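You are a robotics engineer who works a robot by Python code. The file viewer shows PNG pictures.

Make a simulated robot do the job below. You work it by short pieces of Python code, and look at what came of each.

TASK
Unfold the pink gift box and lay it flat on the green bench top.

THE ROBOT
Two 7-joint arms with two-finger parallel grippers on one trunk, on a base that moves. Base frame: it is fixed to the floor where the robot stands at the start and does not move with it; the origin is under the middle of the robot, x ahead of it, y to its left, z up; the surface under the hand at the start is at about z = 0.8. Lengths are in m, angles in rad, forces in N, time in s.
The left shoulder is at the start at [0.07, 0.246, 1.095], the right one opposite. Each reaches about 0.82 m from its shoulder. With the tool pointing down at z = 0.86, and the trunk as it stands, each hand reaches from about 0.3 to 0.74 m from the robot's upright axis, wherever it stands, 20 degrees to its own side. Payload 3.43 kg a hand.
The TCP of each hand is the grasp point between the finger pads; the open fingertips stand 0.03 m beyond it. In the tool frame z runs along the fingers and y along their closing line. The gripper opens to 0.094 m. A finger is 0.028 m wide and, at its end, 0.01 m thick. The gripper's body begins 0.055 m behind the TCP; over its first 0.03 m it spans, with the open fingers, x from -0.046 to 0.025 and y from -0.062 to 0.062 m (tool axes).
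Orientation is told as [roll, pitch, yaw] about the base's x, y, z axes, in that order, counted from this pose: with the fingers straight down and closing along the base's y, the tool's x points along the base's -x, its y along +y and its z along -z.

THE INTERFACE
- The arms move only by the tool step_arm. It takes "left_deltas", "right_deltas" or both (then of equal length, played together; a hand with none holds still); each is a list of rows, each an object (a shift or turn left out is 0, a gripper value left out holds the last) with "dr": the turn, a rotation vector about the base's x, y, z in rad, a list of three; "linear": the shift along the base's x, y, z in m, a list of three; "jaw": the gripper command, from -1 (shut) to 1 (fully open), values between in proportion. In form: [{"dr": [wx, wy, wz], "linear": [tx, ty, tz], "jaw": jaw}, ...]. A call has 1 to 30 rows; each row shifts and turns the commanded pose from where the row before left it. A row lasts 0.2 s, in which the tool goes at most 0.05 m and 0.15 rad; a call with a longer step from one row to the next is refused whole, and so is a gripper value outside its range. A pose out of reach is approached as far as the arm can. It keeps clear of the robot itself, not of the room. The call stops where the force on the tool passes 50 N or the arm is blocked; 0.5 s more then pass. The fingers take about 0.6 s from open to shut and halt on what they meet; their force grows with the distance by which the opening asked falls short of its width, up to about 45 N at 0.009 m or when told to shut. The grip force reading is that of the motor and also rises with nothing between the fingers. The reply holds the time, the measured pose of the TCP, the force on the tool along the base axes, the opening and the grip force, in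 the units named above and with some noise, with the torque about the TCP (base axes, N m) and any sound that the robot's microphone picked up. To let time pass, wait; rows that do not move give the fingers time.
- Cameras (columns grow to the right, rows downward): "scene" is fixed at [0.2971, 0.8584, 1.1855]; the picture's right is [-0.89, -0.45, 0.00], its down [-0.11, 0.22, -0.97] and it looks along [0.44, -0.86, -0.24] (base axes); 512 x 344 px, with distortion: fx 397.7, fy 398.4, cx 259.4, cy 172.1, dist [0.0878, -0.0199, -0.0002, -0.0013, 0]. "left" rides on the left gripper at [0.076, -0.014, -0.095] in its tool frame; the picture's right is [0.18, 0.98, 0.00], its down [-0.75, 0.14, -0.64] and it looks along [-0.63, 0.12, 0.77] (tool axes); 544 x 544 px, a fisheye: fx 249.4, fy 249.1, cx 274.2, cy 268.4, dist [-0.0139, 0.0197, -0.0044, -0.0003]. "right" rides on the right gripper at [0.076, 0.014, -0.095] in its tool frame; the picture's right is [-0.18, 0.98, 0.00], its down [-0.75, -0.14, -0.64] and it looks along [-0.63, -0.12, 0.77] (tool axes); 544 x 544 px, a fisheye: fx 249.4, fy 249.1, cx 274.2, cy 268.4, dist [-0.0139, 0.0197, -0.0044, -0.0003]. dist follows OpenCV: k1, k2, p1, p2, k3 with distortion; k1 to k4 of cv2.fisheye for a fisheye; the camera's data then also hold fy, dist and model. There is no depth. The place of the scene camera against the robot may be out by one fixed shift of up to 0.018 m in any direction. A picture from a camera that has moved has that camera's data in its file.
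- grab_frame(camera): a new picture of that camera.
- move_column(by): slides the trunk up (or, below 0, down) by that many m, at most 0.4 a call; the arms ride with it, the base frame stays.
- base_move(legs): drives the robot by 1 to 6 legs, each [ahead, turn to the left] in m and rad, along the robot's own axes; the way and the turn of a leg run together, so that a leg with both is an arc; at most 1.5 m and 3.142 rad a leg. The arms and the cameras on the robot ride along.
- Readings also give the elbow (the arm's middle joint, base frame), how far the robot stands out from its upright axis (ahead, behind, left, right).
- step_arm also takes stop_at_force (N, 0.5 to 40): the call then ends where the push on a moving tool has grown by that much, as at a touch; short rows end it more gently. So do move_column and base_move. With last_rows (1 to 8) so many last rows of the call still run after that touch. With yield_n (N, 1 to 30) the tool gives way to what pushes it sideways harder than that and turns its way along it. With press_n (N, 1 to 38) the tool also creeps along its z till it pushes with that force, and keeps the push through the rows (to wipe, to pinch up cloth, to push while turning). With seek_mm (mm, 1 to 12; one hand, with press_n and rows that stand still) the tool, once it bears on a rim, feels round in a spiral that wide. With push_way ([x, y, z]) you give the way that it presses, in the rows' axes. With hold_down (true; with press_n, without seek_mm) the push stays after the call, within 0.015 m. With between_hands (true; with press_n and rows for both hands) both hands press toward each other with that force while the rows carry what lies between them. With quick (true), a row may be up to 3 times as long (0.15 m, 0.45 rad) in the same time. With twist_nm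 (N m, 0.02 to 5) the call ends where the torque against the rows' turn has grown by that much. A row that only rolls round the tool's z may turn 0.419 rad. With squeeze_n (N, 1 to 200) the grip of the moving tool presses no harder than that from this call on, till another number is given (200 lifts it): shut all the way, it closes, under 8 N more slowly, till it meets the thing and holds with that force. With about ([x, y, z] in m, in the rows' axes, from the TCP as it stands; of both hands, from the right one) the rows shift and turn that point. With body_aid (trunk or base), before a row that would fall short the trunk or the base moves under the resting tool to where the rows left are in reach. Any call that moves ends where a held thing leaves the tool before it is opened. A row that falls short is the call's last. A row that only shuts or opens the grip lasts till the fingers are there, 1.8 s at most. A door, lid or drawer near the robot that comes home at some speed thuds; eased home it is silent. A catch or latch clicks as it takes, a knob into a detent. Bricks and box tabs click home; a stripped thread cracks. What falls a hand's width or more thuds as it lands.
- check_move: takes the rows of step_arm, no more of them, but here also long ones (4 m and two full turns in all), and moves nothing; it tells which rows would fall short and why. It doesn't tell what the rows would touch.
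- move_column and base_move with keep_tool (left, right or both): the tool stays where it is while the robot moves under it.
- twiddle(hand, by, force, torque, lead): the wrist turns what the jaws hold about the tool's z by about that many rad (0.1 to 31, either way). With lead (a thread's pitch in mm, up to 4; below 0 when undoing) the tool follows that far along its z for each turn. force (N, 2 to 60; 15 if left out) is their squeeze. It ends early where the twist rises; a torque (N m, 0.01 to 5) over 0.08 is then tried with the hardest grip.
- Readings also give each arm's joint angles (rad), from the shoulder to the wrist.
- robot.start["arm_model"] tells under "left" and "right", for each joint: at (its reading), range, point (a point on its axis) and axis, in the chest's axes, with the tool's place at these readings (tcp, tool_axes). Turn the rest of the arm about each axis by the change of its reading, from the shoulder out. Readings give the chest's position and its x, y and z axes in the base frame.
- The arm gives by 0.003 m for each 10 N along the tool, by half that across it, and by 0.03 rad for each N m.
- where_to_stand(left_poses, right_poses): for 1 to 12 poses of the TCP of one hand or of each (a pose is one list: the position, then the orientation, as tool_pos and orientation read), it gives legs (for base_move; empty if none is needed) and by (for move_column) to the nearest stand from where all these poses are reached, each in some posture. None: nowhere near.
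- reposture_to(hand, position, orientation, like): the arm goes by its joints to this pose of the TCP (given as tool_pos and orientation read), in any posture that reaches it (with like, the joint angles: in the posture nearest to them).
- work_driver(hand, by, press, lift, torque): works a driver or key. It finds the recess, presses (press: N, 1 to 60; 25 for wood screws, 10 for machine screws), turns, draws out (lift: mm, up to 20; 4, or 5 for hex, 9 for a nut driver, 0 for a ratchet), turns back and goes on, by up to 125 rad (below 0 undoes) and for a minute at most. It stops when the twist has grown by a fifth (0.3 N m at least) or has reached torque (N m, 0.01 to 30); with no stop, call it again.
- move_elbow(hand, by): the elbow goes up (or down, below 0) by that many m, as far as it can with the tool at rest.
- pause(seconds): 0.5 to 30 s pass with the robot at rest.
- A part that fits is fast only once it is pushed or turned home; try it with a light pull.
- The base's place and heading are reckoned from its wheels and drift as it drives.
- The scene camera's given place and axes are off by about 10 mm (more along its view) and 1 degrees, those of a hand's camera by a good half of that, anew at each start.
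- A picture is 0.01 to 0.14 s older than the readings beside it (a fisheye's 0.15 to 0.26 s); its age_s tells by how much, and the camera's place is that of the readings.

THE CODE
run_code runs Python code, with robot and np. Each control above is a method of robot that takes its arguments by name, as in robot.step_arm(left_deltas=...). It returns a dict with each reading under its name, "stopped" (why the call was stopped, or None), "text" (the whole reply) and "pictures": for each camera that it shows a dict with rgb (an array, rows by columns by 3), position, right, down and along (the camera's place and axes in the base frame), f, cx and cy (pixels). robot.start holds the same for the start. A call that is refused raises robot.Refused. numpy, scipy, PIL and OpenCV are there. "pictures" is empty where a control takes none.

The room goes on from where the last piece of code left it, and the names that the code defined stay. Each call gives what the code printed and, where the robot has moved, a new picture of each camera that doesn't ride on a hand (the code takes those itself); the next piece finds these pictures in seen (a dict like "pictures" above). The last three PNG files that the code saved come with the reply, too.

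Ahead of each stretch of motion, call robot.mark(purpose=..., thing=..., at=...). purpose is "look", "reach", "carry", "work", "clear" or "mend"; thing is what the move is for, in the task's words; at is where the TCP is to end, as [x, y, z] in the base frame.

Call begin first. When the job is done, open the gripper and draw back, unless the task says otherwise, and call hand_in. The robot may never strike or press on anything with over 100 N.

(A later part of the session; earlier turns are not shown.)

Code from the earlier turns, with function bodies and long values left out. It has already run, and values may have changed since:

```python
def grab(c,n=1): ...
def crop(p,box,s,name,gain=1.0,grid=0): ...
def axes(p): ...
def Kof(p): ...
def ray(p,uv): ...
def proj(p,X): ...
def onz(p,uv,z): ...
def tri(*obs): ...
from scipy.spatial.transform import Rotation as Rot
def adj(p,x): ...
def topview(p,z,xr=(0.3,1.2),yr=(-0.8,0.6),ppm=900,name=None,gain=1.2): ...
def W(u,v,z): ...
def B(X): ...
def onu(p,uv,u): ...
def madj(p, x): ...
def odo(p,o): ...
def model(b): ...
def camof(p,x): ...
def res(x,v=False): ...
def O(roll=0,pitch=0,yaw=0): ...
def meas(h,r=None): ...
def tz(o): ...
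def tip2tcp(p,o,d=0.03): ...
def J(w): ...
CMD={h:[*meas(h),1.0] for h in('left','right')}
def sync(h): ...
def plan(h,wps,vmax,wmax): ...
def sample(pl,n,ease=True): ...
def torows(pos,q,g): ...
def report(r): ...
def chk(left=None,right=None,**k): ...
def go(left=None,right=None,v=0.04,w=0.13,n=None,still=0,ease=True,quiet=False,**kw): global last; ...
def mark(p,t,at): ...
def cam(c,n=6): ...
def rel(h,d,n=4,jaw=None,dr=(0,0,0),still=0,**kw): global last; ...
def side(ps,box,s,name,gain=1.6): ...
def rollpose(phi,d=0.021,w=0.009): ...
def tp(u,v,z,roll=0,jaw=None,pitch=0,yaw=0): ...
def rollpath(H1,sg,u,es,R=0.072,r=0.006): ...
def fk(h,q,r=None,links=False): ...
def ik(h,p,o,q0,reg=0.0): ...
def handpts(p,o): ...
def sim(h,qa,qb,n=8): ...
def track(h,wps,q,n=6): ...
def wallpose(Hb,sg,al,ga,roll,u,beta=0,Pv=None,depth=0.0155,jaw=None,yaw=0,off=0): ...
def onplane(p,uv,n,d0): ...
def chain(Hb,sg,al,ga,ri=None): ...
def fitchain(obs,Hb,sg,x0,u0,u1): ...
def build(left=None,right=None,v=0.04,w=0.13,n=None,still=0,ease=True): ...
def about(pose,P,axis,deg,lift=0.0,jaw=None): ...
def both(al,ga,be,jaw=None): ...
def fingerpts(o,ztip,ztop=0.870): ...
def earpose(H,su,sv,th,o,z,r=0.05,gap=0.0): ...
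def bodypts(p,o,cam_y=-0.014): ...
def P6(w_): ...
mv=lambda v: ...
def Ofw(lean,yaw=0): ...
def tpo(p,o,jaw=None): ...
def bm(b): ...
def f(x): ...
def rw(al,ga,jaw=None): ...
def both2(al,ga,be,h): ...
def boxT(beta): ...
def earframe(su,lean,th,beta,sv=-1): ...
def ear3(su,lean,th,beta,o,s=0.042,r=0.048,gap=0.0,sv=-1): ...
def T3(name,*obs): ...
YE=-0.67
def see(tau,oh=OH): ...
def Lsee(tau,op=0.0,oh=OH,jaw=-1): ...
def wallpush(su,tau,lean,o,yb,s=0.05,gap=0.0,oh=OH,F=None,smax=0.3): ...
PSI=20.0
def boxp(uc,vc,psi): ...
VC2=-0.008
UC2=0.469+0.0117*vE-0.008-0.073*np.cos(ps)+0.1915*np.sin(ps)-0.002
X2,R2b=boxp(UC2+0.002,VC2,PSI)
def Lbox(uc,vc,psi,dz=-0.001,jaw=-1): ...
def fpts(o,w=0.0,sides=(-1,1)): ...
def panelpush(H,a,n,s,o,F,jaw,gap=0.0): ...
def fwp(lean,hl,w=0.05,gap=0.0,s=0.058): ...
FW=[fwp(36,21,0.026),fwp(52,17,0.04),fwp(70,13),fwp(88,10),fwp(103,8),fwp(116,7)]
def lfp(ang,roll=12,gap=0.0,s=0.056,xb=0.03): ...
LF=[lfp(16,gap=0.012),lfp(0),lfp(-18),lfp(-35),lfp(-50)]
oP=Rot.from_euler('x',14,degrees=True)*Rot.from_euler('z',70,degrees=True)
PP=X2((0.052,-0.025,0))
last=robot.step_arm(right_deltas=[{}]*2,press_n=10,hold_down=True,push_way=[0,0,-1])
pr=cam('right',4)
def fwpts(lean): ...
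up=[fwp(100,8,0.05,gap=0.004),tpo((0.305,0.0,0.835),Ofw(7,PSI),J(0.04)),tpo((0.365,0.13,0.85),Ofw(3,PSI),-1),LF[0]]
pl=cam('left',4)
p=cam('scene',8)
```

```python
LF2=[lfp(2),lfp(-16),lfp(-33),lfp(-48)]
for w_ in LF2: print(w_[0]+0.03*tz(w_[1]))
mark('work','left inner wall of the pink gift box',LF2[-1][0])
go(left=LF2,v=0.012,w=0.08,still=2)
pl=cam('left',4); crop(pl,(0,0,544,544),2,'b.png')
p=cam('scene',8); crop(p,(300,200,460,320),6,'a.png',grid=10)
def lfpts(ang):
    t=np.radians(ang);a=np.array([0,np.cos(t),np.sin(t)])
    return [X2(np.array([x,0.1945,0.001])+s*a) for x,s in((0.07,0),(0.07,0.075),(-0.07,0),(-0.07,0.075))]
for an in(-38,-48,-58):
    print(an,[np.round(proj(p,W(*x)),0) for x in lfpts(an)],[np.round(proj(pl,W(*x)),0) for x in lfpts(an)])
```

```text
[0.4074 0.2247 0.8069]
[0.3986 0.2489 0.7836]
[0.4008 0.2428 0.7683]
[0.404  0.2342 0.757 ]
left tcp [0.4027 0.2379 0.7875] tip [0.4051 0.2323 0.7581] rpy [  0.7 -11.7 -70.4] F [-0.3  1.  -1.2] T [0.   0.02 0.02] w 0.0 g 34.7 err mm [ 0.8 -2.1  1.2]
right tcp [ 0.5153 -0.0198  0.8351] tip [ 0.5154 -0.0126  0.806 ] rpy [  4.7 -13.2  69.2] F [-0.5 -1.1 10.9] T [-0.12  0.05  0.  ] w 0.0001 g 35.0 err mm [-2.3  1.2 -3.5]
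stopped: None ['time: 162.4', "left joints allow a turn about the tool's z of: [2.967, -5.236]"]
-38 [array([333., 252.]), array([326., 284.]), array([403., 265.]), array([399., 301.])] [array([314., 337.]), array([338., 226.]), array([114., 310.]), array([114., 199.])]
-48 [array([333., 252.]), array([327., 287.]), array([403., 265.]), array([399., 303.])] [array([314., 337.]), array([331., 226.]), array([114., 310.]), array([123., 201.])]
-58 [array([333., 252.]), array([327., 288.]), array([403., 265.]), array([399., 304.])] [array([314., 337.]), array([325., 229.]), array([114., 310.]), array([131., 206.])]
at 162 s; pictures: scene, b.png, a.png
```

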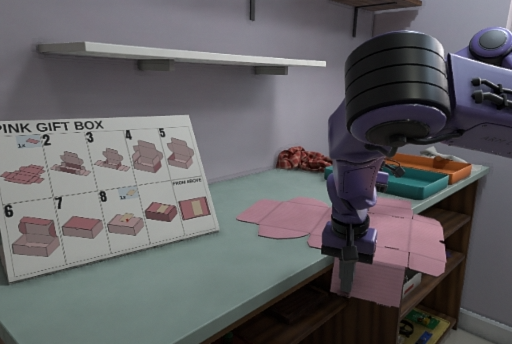

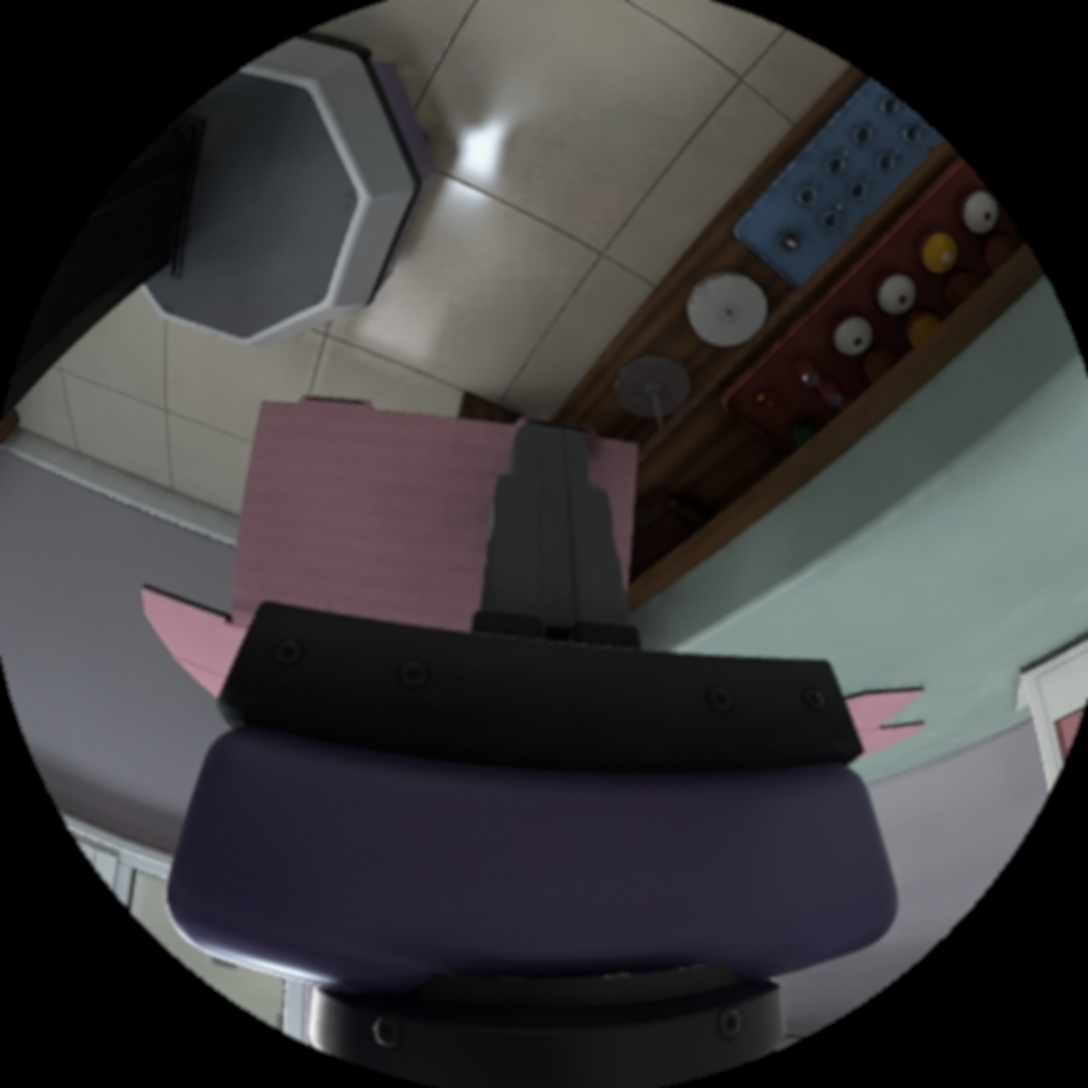

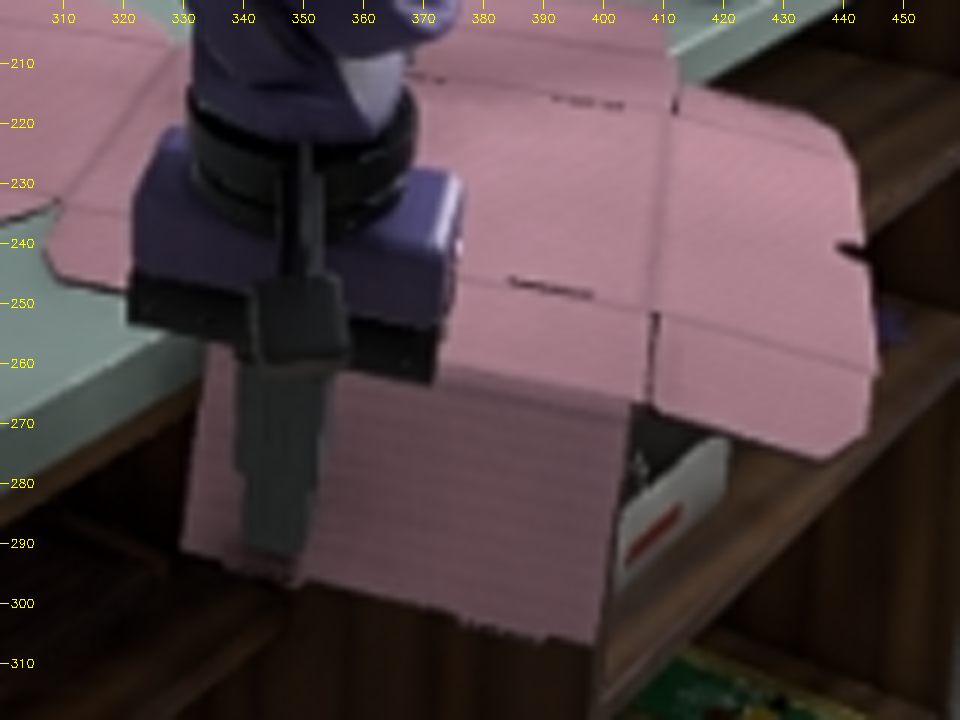

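```python
t1=T3('tip front',(p,(397.7,306.5)),(pl,(131,201.5)));t2=T3('tip back',(p,(329.5,290.5)),(pl,(319,221.5)));t3=T3('ridge front',(p,(404.5,267.5)),(pl,(116,308)))
d=R2b.inv().apply(t1-t3);print(d,np.degrees(np.arctan2(d[2],d[1])))
# where the left hand will press, and the final place of the blank
QL=np.array([0.11,0.085,0]);QR=np.array([0.052,-0.025,0])
print(X2(QL))
UF,VF=0.655,-0.02
XF,RF=boxp(UF,VF,YE)
for nm,x in(('front edge',(-0.148,0,0)),('L tip back',(0.07,0.2725,0)),('R tip',(0.07,-0.2725,0)),('tuck L',(0.36,0.11,0)),('dust L',(0.27,0.182,0)),('QL',QL),('QR',QR)): print(nm,XF(x))
oQ=lfp(0)[1]
q0=X2(QL)
path=[lfp(-20,gap=0.003),lfp(5,gap=0.012),tpo((0.47,0.17,0.84),oQ,-1),tpo((q0[0],q0[1],0.817),oQ,-1)]
chk(left=path,v=0.03)
```

```text
tip front [0.3142 0.1922 0.7358] [array([ 0.6, -0.7]), array([ 1.6, -1.8])]
tip back [0.4398 0.2376 0.7347] [array([-0. , -0.1]), array([-0.2, -0.1])]
ridge front [0.3275 0.1445 0.7953] [array([ 0.1, -0.7]), array([ 0.2, -1.7])]
[ 0.0038  0.0494 -0.0595] -50.29180959850448
[0.5345 0.1095 0.8005]
front edge [ 0.507  -0.0183  0.8005]
L tip back [0.7282 0.2517 0.8005]
R tip [ 0.7218 -0.2933  0.8005]
tuck L [1.0163 0.0858 0.8005]
dust L [0.9271 0.1588 0.8005]
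QL [0.766  0.0637 0.8005]
QR [ 0.7067 -0.0456  0.8005]
10 every row is in reach
at 162 s; pictures: scene
```

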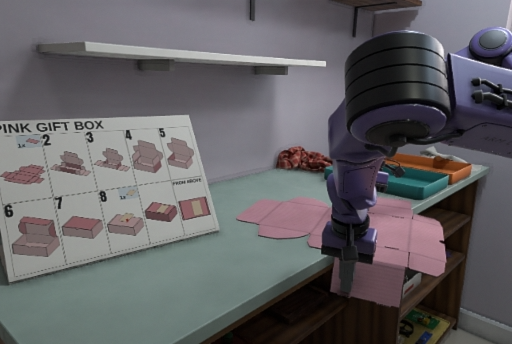

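```python
QL=np.array([0.090,0.092,0]);q0=X2(QL);print(q0)
path=[lfp(-20,gap=0.003),lfp(5,gap=0.012),tpo((0.46,0.17,0.838),oQ,-1),tpo((q0[0],q0[1],0.8115),oQ,-1)]
mark('reach','pink gift box',path[-1][0])
go(left=path,v=0.028,w=0.12,still=1)
pl=cam('left',4); crop(pl,(0,0,544,544),2,'b.png')
p=cam('scene',8); crop(p,(300,160,460,320),6,'a.png',grid=10)
for an in(-8,0,8):
    print(an,[np.round(proj(p,W(*x)),0) for x in lfpts(an)],[np.round(proj(pl,W(*x)),0) for x in lfpts(an)])
```

```text
[0.5133 0.1092 0.8005]
left tcp [0.5119 0.1165 0.8414] tip [0.5143 0.1109 0.812 ] rpy [  0.6 -11.7 -70.4] F [-0.2  0.4 -0.1] T [-0.01 -0.01 -0.02] w 0.0 g 35.0 err mm [0.8 1.4 0.6]
right tcp [ 0.5154 -0.0198  0.8351] tip [ 0.5155 -0.0125  0.806 ] rpy [  4.9 -13.2  69. ] F [1.3 1.1 8.9] T [-0.04 -0.04 -0.02] w 0.0001 g 34.3 err mm [-2.2  1.2 -3.5]
stopped: None ['time: 164.8', "left joints allow a turn about the tool's z of: [3.316, -4.189]"]
-8 [array([333., 252.]), array([325., 271.]), array([403., 265.]), array([401., 287.])] [array([263.,  37.]), array([295., -93.]), array([21., 69.]), array([ 33., -40.])]
0 [array([333., 252.]), array([325., 267.]), array([403., 265.]), array([401., 282.])] [array([263.,  37.]), array([ 296., -104.]), array([21., 69.]), array([ 20., -40.])]
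8 [array([333., 252.]), array([326., 262.]), array([403., 265.]), array([402., 277.])] [array([263.,  37.]), array([ 297., -113.]), array([21., 69.]), array([  7., -38.])]
at 165 s; pictures: scene, b.png, a.png
```

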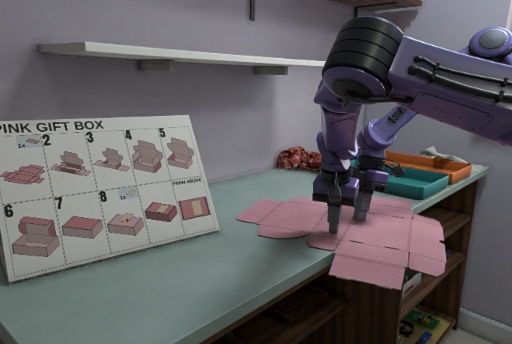

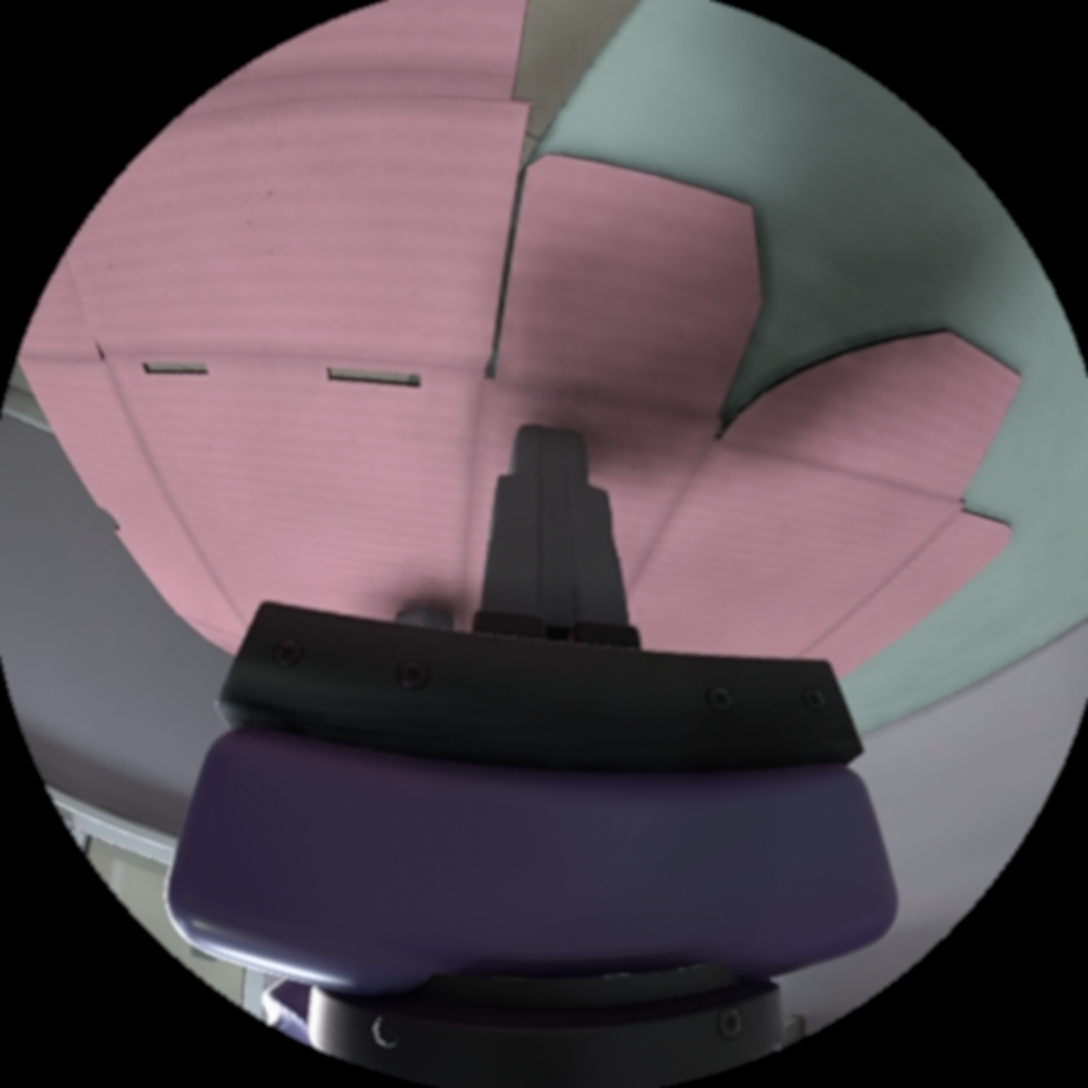

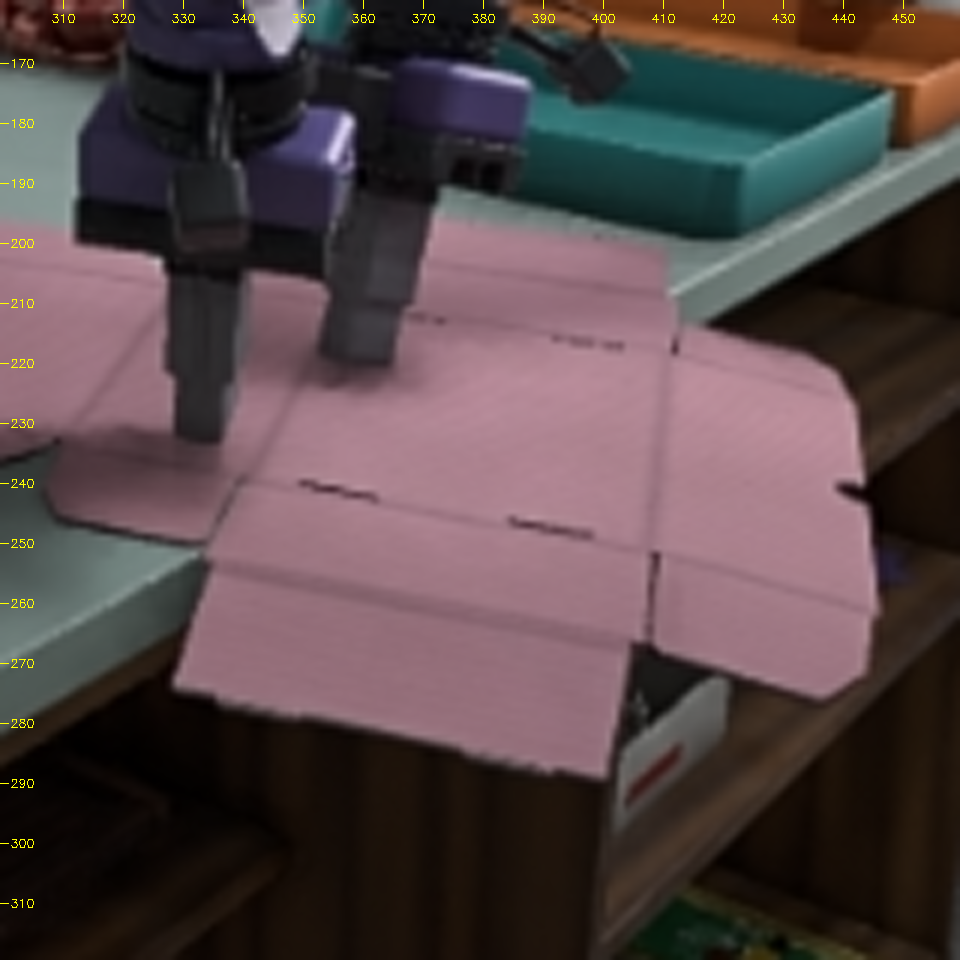

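```python
cL=B(onz(pl,(245,188),0.802));print('back L corner',cL,X2((0.073,0.113,0)))
print('tuck crease L',B(onz(pl,(481.5,251),0.802)),X2((0.29,0.111,0)))
print('front L corner',B(onz(pl,(50.5,177),0.799)),X2((-0.073,0.113,0)))
print('scene back L',B(onz(p,(339.5,239.5),0.802)),'front L',B(onz(p,(408.5,251.3),0.799)),'front R',B(onz(p,(412,217),0.801)))
print('tray foot',B(onz(p,(415,199),0.7987)),B(onz(p,(373,190.5),0.7987)),'rim',B(onz(p,(418,187),0.845)))
Cs=np.array([UC2-0.001,VC2]);earc=np.array([-0.078,-0.18,0])
def posefor(f,psi1=YE,end=(0.436,-0.194)):
    psi=PSI+(psi1-PSI)*f
    e0=boxp(Cs[0],Cs[1],PSI)[0](earc)[:2];e=e0+(np.array(end)-e0)*f**1.5
    c=e-Rot.from_euler('z',psi,degrees=True).apply(earc)[:2]
    return c[0],c[1],psi
def carry(pose,f):
    u0,v0,p0=posefor(0);u1,v1,p1=posefor(f);R=Rot.from_euler('z',p1-p0,degrees=True)
    return (np.array([u1,v1,0])+R.apply(pose[0]-np.array([u0,v0,0])),R*pose[1],-1)
sync('right')
PL0=(CMD['left'][0].copy(),CMD['left'][1],-1);PR0=(CMD['right'][0].copy(),CMD['right'][1],-1)
for f in(0,.25,.5,.75,1):
    X,R=boxp(*posefor(f));print(np.round(posefor(f),3),X(earc)[:2],X((0.07,0.2725,0))[:2],X((-0.07,-0.2725,0))[:2],X((0.27,0.182,0))[:2],carry(PL0,f)[0],carry(PR0,f)[0])
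fs=np.linspace(0,1,7)[1:]
uc,vc,_=posefor(1)
oR=O(0,-45,YE)
for tipu,tz_ in((uc-0.148+0.005,0.772),):
    chk([carry(PL0,f) for f in fs]+[tp(0.55,0.2,0.95,-10,yaw=-70)]*3,[carry(PR0,f) for f in fs]+[tp(0.45,-0.05,0.86,0,1,pitch=-20,yaw=20),tp(0.34,vc,0.81,0,1,pitch=-40),tpo((tipu,vc,tz_),oR,1)],v=0.049,w=0.148,ease=False)
```

```text
back L corner [0.4892 0.1236 0.802 ] [0.4902 0.1232 0.8005]
tuck crease L [0.6804 0.1851 0.802 ] [0.6947 0.1955 0.8005]
front L corner [0.353  0.0735 0.799 ] [0.353  0.0732 0.8005]
scene back L [0.4838 0.1329 0.802 ] front L [0.3486 0.0742 0.799 ] front R [ 0.4283 -0.1429  0.801 ]
tray foot [ 0.49   -0.3196  0.7987] [ 0.6255 -0.3122  0.7987] rim [ 0.4764 -0.295   0.845 ]
[ 0.457 -0.008 20.   ] [ 0.4455 -0.2038] [0.4298 0.272 ] [ 0.4846 -0.288 ] [0.6487 0.2554] [0.5112 0.1151 0.8408] [ 0.5154 -0.0198  0.8351]
[ 0.474 -0.009 14.832] [ 0.4443 -0.2026] [0.4715 0.2727] [ 0.4757 -0.29  ] [0.688  0.2364] [0.5384 0.1091 0.8408] [ 0.5305 -0.0256  0.8351]
[ 0.489 -0.01   9.665] [ 0.4421 -0.2003] [0.5121 0.2706] [ 0.4655 -0.2902] [0.7244 0.2149] [0.564  0.1016 0.8408] [ 0.5439 -0.0318  0.8351]
[ 0.503 -0.012  4.497] [ 0.4393 -0.1974] [0.5514 0.2653] [ 0.4545 -0.289 ] [0.7579 0.1907] [0.5879 0.0923 0.8408] [ 0.5559 -0.0388  0.8351]
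[ 0.516 -0.015 -0.67 ] [ 0.436 -0.194] [0.5893 0.2567] [ 0.4429 -0.2866] [0.7882 0.1639] [0.61   0.0812 0.8408] [ 0.5664 -0.0465  0.8351]
16 every row is in reach
at 165 s; pictures: scene
```

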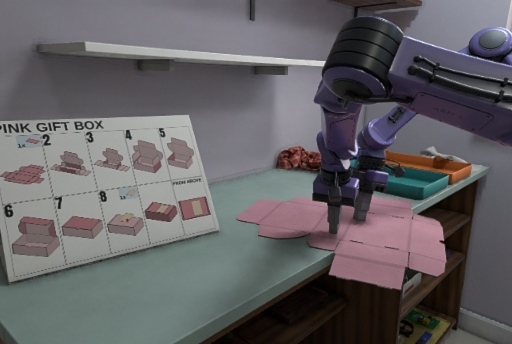

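```python
def posefor(f,psi1=YE,end=(0.436,-0.190)):
    psi=PSI+(psi1-PSI)*f
    e0=boxp(Cs[0],Cs[1],PSI)[0](earc)[:2];e=e0+(np.array(end)-e0)*f**1.5
    c=e-Rot.from_euler('z',psi,degrees=True).apply(earc)[:2]
    return c[0],c[1],psi
mark('carry','pink gift box',carry(PL0,1)[0])
last=robot.step_arm(left_deltas=[{}]*2,press_n=5,hold_down=True,push_way=[0,0,-1]); report(last)
fs=[0.1,0.2,0.3,0.4]
rows,sm=build([carry(PL0,f) for f in fs],[carry(PR0,f) for f in fs],v=0.006,w=0.03)
print(len(rows['left']))
last=robot.step_arm(left_deltas=rows['left'],right_deltas=rows['right'],press_n=5,hold_down=True,push_way=[0,0,-1])
CMD['left'][:2]=carry(PL0,0.4)[:2];CMD['right'][:2]=carry(PR0,0.4)[:2]
report(last)
pl=cam('left',4); crop(pl,(0,0,544,544),2,'b.png')
p=cam('scene',8); crop(p,(200,150,470,320),4,'a.png',grid=20)
X,R=boxp(*posefor(0.4))
for q in(pl,p): print([np.round(proj(q,W(*X(x))),0) for x in((0.073,0.113,0.0015),(-0.073,0.113,0.0015),(0.07,0.2695,0.0015),(-0.07,-0.2695,0.0015))])
```

```text
left tcp [0.5122 0.1145 0.838 ] tip [0.5146 0.1089 0.8086] rpy [  0.7 -11.7 -70.4] F [-0.3 -0.5  0.1] T [-0.02  0.06 -0.03] w 0.0 g 34.9 err mm [ 1.  -0.6 -2.8]
right tcp [ 0.5153 -0.0198  0.8351] tip [ 0.5153 -0.0126  0.806 ] rpy [  4.9 -13.1  69.2] F [0.9 0.8 8.2] T [-0.04 -0.02  0.02] w 0.0001 g 35.1 err mm [-0.1 -0.   0. ]
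stopped: None ['time: 165.8', "left joints allow a turn about the tool's z of: [3.316, -4.189]"]
9
left tcp [0.5546 0.1067 0.8345] tip [0.5559 0.1008 0.8051] rpy [  0.2 -11.6 -78.2] F [-3.6  0.7  4.7] T [0.09 0.1  0.03] w 0.0 g 34.6 err mm [ 0.6  0.8 -6.3]
right tcp [ 0.5371 -0.029   0.8352] tip [ 0.538  -0.0218  0.8061] rpy [  5.  -13.1  61.2] F [-0.6 -1.4  4.6] T [-0.05  0.01 -0.03] w 0.0001 g 35.1 err mm [-1.7 -0.7  0.1]
stopped: None ['time: 168.2', "left joints allow a turn about the tool's z of: [2.967, -4.189]", "right joints allow a turn about the tool's z of: [2.967, -3.316]"]
[array([242., 192.]), array([ 42., 181.]), array([ 295., -110.]), array([154., 360.])]
[array([326., 232.]), array([388., 246.]), array([299., 256.]), array([418., 202.])]
at 168 s; pictures: scene, b.png, a.png
```

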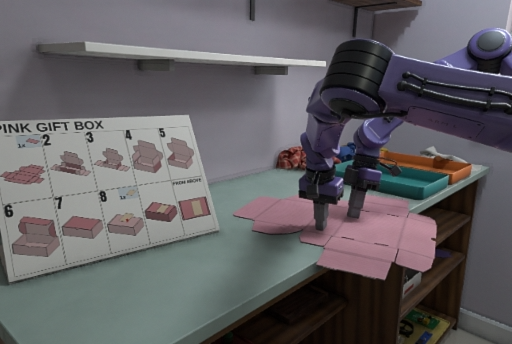

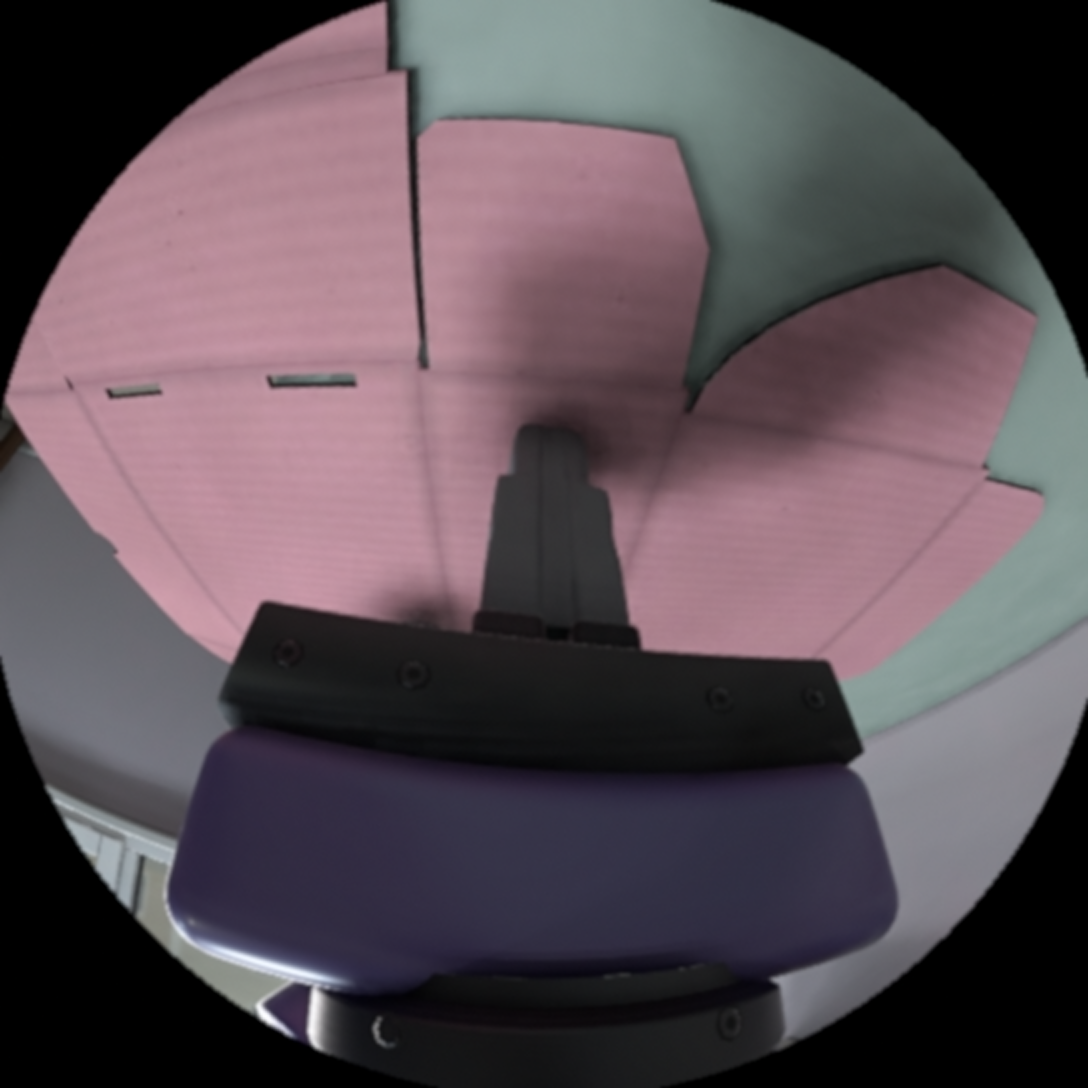

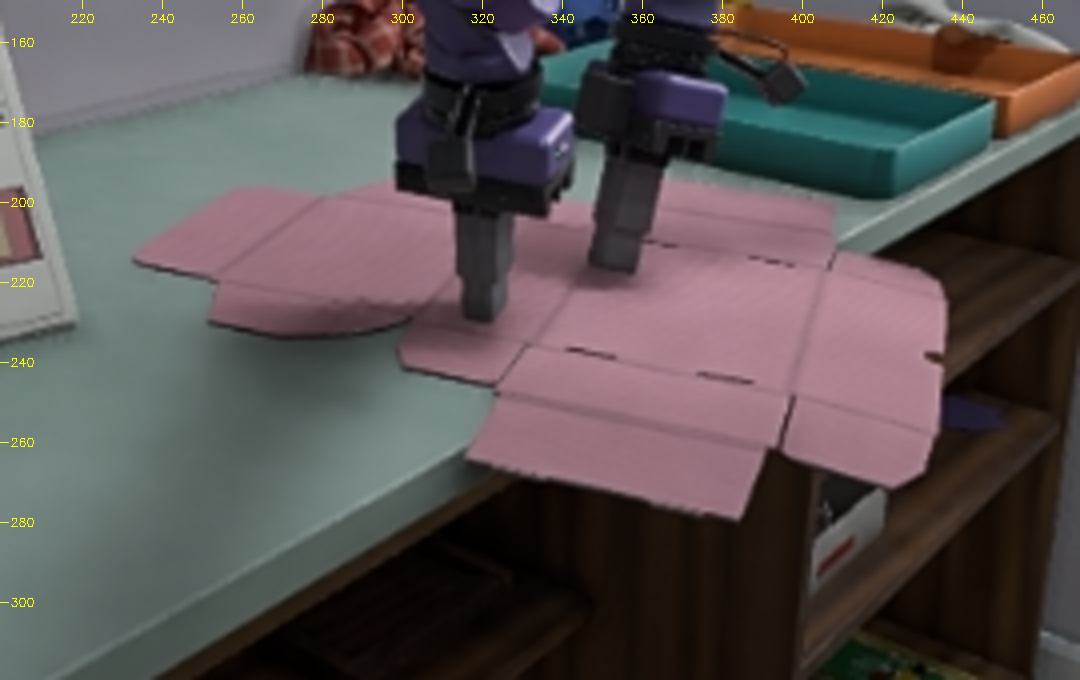

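```python
pr=cam('right',4); crop(pr,(0,0,544,544),2,'c.png')
from scipy.optimize import least_squares
def fitbox(obs,x0):
    def res(x):
        X,R=boxp(*x);return np.concatenate([w*(proj(q,W(*X(b)))-np.array(uv)) for q,b,uv,w in obs])
    r=least_squares(res,x0,x_scale=[.01,.01,1]);print(np.round(r.x,4),np.round(r.fun,1));return r.x
obs=[(pl,(0.073,0.113,0.0015),(212,183),0.5),(pl,(-0.073,0.113,0.0),(35,191),0.5),(p,(0.073,0.113,0.0015),(331.5,235.5),1),(p,(-0.073,0.113,0),(397.5,248),1),(p,(-0.073,-0.113,0.001),(407,215.5),1),(p,(-0.067,-0.2695,0.0015),(408,200.5),1)]
xb=fitbox(obs,[0.48,-0.01,15])
X,R=boxp(*xb);print('ear',X(earc),'L tip back',X((0.067,0.2695,0)),'R tip',X((-0.067,-0.2725,0)))
crop(p,(290,185,450,290),7,'a.png',grid=10)
```

```text
[ 0.4782 -0.0114 17.693 ] [-0.3 -0.8  0.1  0.4  0.3 -1.3 -0.5 -1.  -0.6  0.1  1.  -0.9]
ear [ 0.4586 -0.2066  0.8005] L tip back [0.4601 0.2657 0.8005] R tip [ 0.4971 -0.2914  0.8005]
at 168 s; pictures: c.png, a.png
```

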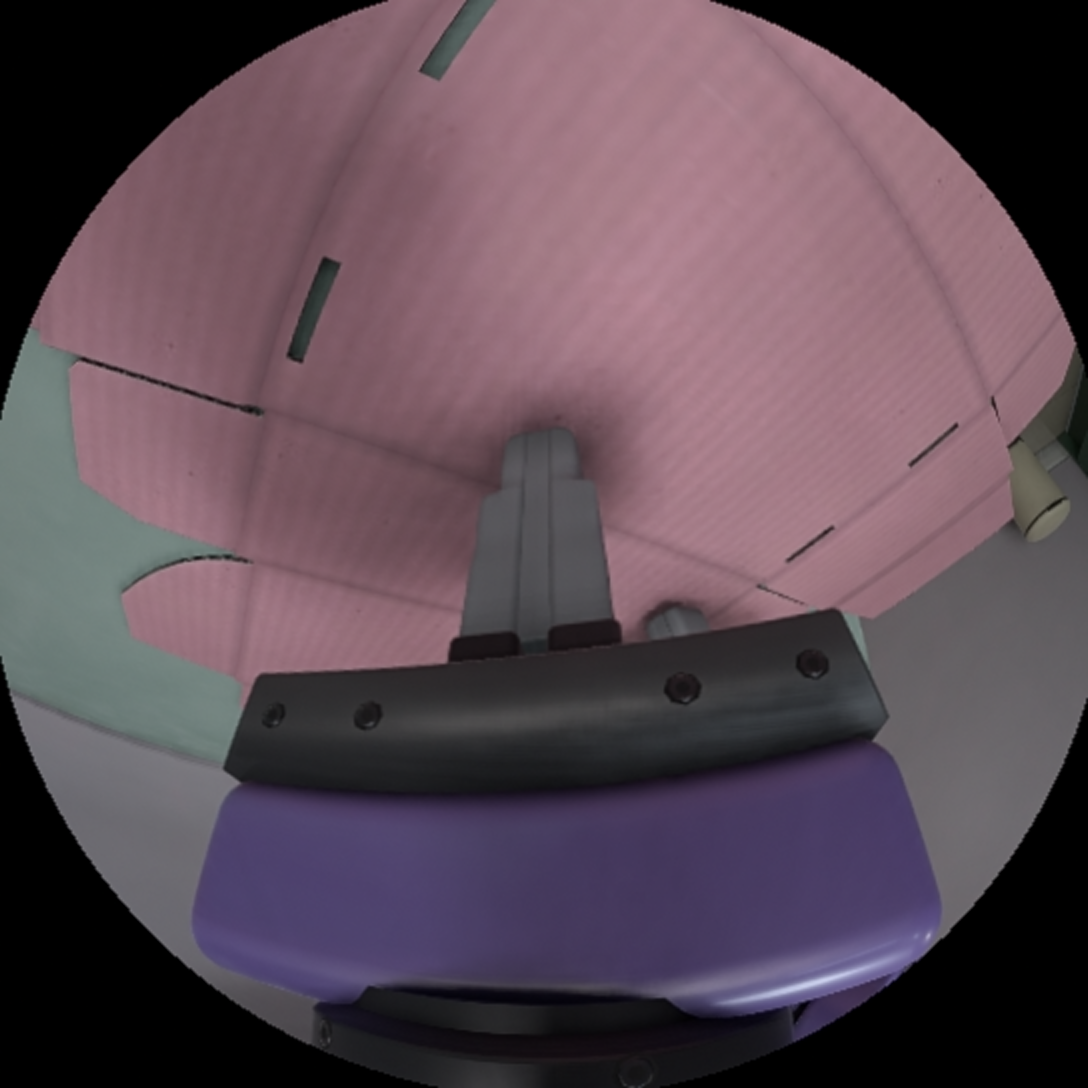

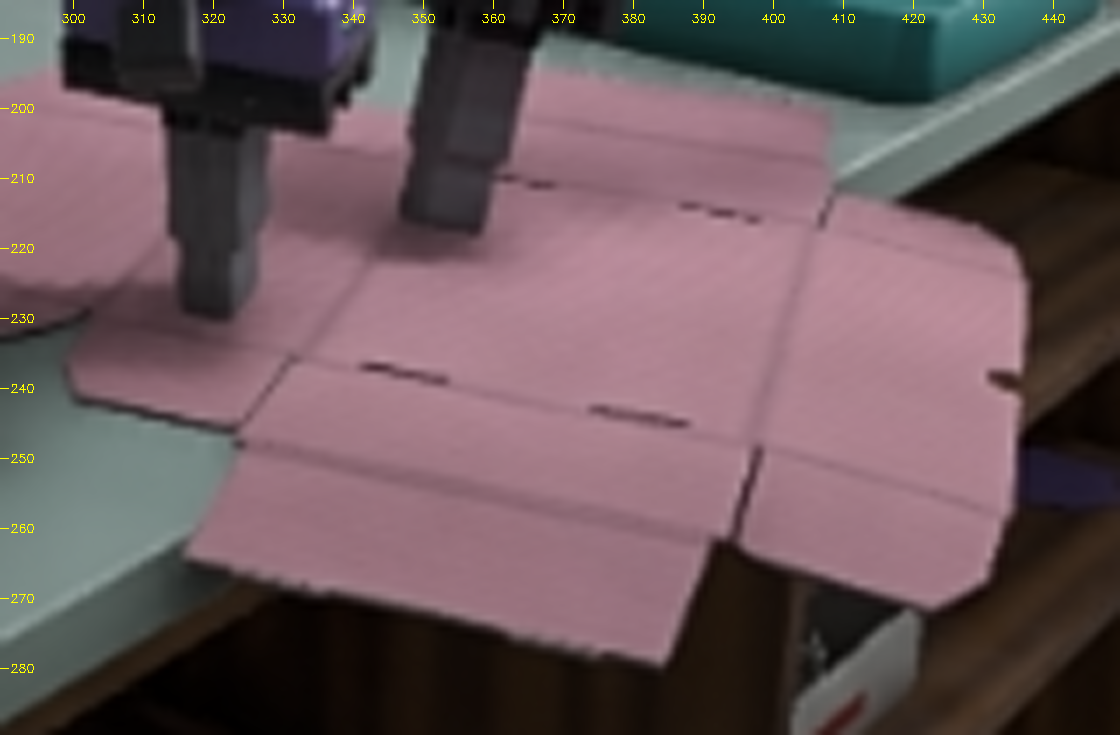

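```python
def posefor(f,psi1=YE,end=(0.436,-0.190)):
    psi=xb[2]+(psi1-xb[2])*f
    e0=boxp(*xb)[0](earc)[:2];e=e0+(np.array(end)-e0)*f**0.8
    c=e-Rot.from_euler('z',psi,degrees=True).apply(earc)[:2]
    return c[0],c[1],psi
PL0=(CMD['left'][0].copy(),CMD['left'][1],-1);PR0=(CMD['right'][0].copy(),CMD['right'][1],-1)
fs=[0.15,0.3,0.45,0.6,0.8,1.0]
for f in fs: print(np.round(posefor(f),3),carry(PL0,f)[0],carry(PR0,f)[0])
rows,sm=build([carry(PL0,f) for f in fs],[carry(PR0,f) for f in fs],v=0.007,w=0.035)
print(len(rows['left']))
mark('carry','pink gift box',carry(PL0,1)[0])
last=robot.step_arm(left_deltas=[{}]+rows['left'],right_deltas=[{}]+rows['right'],press_n=11,hold_down=True,push_way=[0,0,-1])
CMD['left'][:2]=carry(PL0,1)[:2];CMD['right'][:2]=carry(PR0,1)[:2]
report(last)
pl=cam('left',4); crop(pl,(0,0,544,544),2,'b.png')
p=cam('scene',8); crop(p,(200,150,470,320),4,'a.png',grid=20)
X,R=boxp(*posefor(1))
for q in(pl,p): print([np.round(proj(q,W(*X(x))),0) for x in((0.073,0.113,0.0015),(-0.073,0.113,0.0015),(0.07,0.2695,0.0015),(-0.07,-0.2695,0.0015))])
```

```text
[ 0.483 -0.009 14.939] [0.5639 0.1045 0.8408] [ 0.5423 -0.0287  0.8351]
[ 0.488 -0.008 12.184] [0.5749 0.1016 0.8408] [ 0.5469 -0.0304  0.8351]
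[ 0.494 -0.007  9.43 ] [0.586  0.0976 0.8408] [ 0.5516 -0.0329  0.8351]
[ 0.5   -0.008  6.675] [0.5969 0.0929 0.8408] [ 0.5564 -0.0358  0.8351]
[ 0.508 -0.009  3.003] [0.6112 0.0853 0.8408] [ 0.5625 -0.0405  0.8351]
[ 0.516 -0.011 -0.67 ] [0.625  0.0765 0.8408] [ 0.5683 -0.046   0.8351]
13
left tcp [0.6238 0.0787 0.8353] tip [0.6234 0.0729 0.8059] rpy [  0.6 -11.2 -96.6] F [-5.   5.3  9.7] T [0.24 0.16 0.03] w 0.0 g 34.6 err mm [-1.2  2.2 -5.5]
right tcp [ 0.5663 -0.0458  0.8339] tip [ 0.5695 -0.0393  0.8048] rpy [  5.  -13.2  42.3] F [-0.5  0.3 12. ] T [-0.08  0.09 -0.05] w 0.0001 g 34.6 err mm [-2.   0.2 -1.2]
stopped: None ['time: 171.6', "left joints allow a turn about the tool's z of: [2.443, -4.189]", "right joints allow a turn about the tool's z of: [2.793, -3.491]"]
[array([215., 185.]), array([ 36., 195.]), array([ 212., -115.]), array([167., 365.])]
[array([309., 224.]), array([362., 241.]), array([269., 242.]), array([426., 204.])]
at 172 s; pictures: scene, b.png, a.png
```

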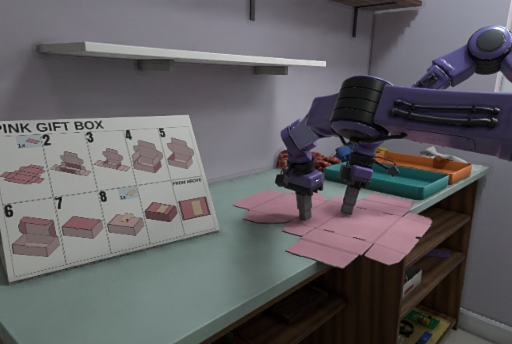

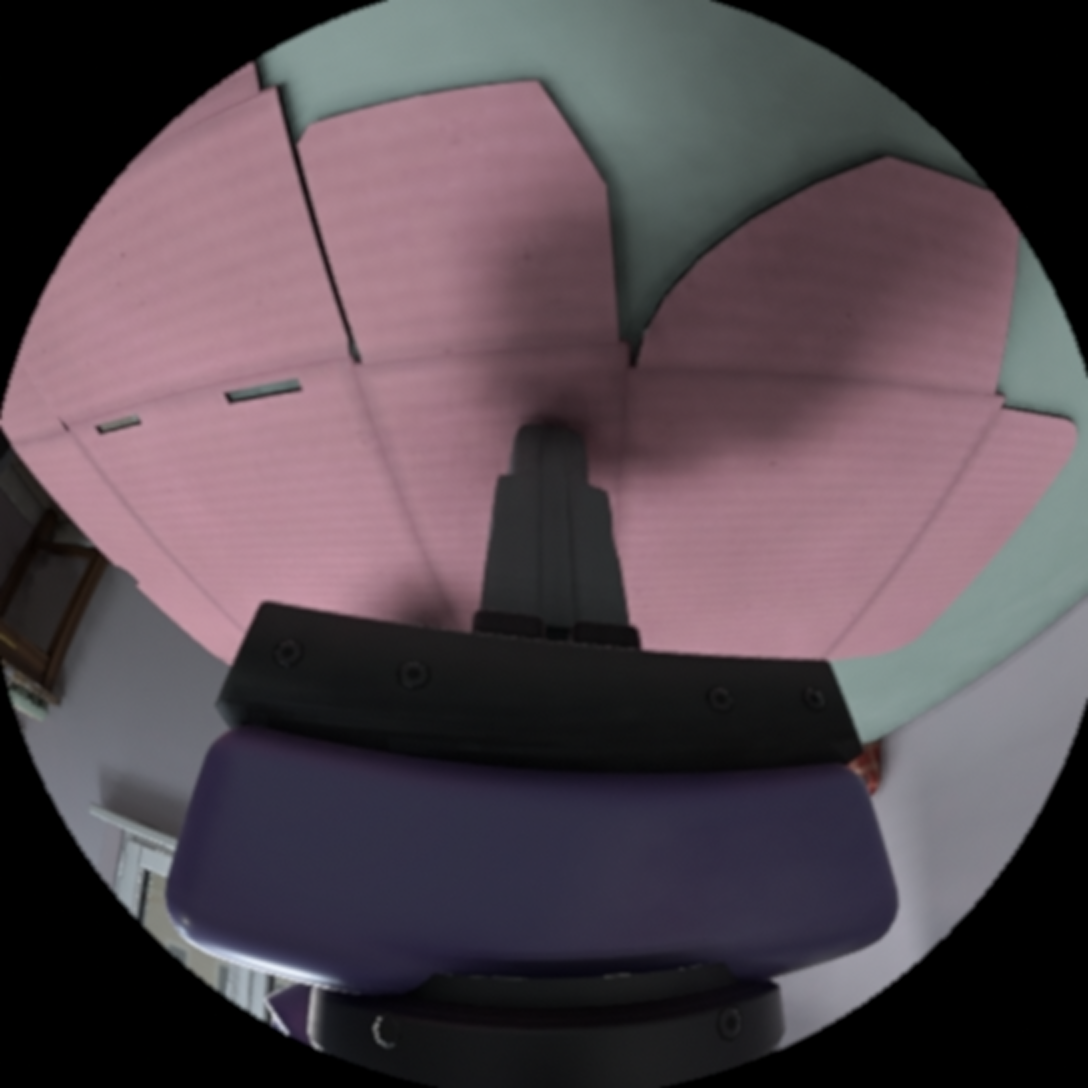

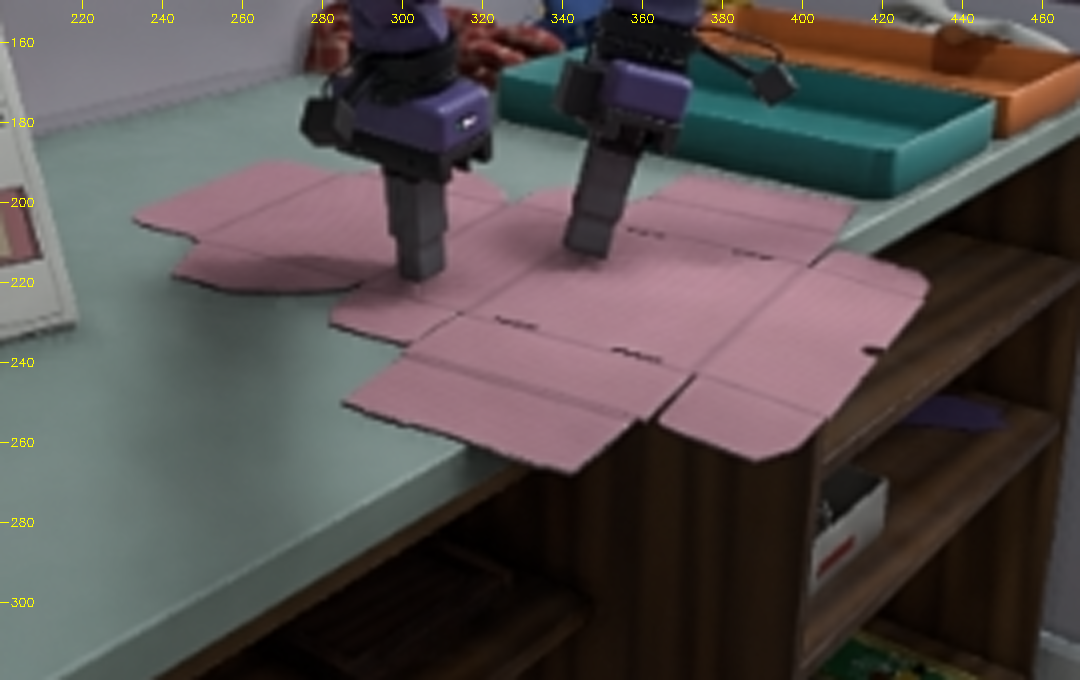

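```python
pr=cam('right',4); crop(pr,(0,0,544,544),2,'c.png')
crop(p,(270,180,450,280),6,'a.png',grid=10)
obs=[(pl,(0.073,0.113,0.0015),(178.5,180),0.5),(pl,(-0.073,0.113,0.0),(33,213),0.5),(p,(0.073,0.113,0.0015),(315,227.7),1),(p,(-0.073,0.113,0),(373,243.5),1),(p,(-0.073,-0.113,0.001),(402,216),1),(p,(-0.067,-0.2695,0.0015),(413,201),1),(p,(0.067,-0.2695,0.0015),(372,193.2),1),(p,(0.067,0.2695,0.0015),(285,250),1),(p,(-0.067,0.2695,0.0),(342.5,267),1)]
xb=fitbox(obs,[0.50,-0.01,6])
X,R=boxp(*xb)
for nm,x in(('R ear',earc),('L ear',(-0.078,0.18,0)),('L tip back',(0.067,0.2695,0)),('R tip',(-0.067,-0.2725,0)),('front mid',(-0.148,0,0)),('tuck L',(0.36,0.11,0))): print(nm,X(x))
```

```text
[ 0.5118 -0.016   7.5271] [-0.6 -0.8 -0.  -0.6  0.3 -1.2  0.  -1.6 -0.3 -1.1  1.6 -0.5 -0.9 -0.7 -0.2 -1.7  0.4 -0.4]
R ear [ 0.458  -0.2047  0.8005]
L ear [0.4109 0.1522 0.8005]
L tip back [0.5429 0.2599 0.8005]
R tip [ 0.481  -0.2949  0.8005]
front mid [ 0.365  -0.0354  0.8005]
tuck L [0.8543 0.1402 0.8005]
at 172 s; pictures: c.png, a.png
```

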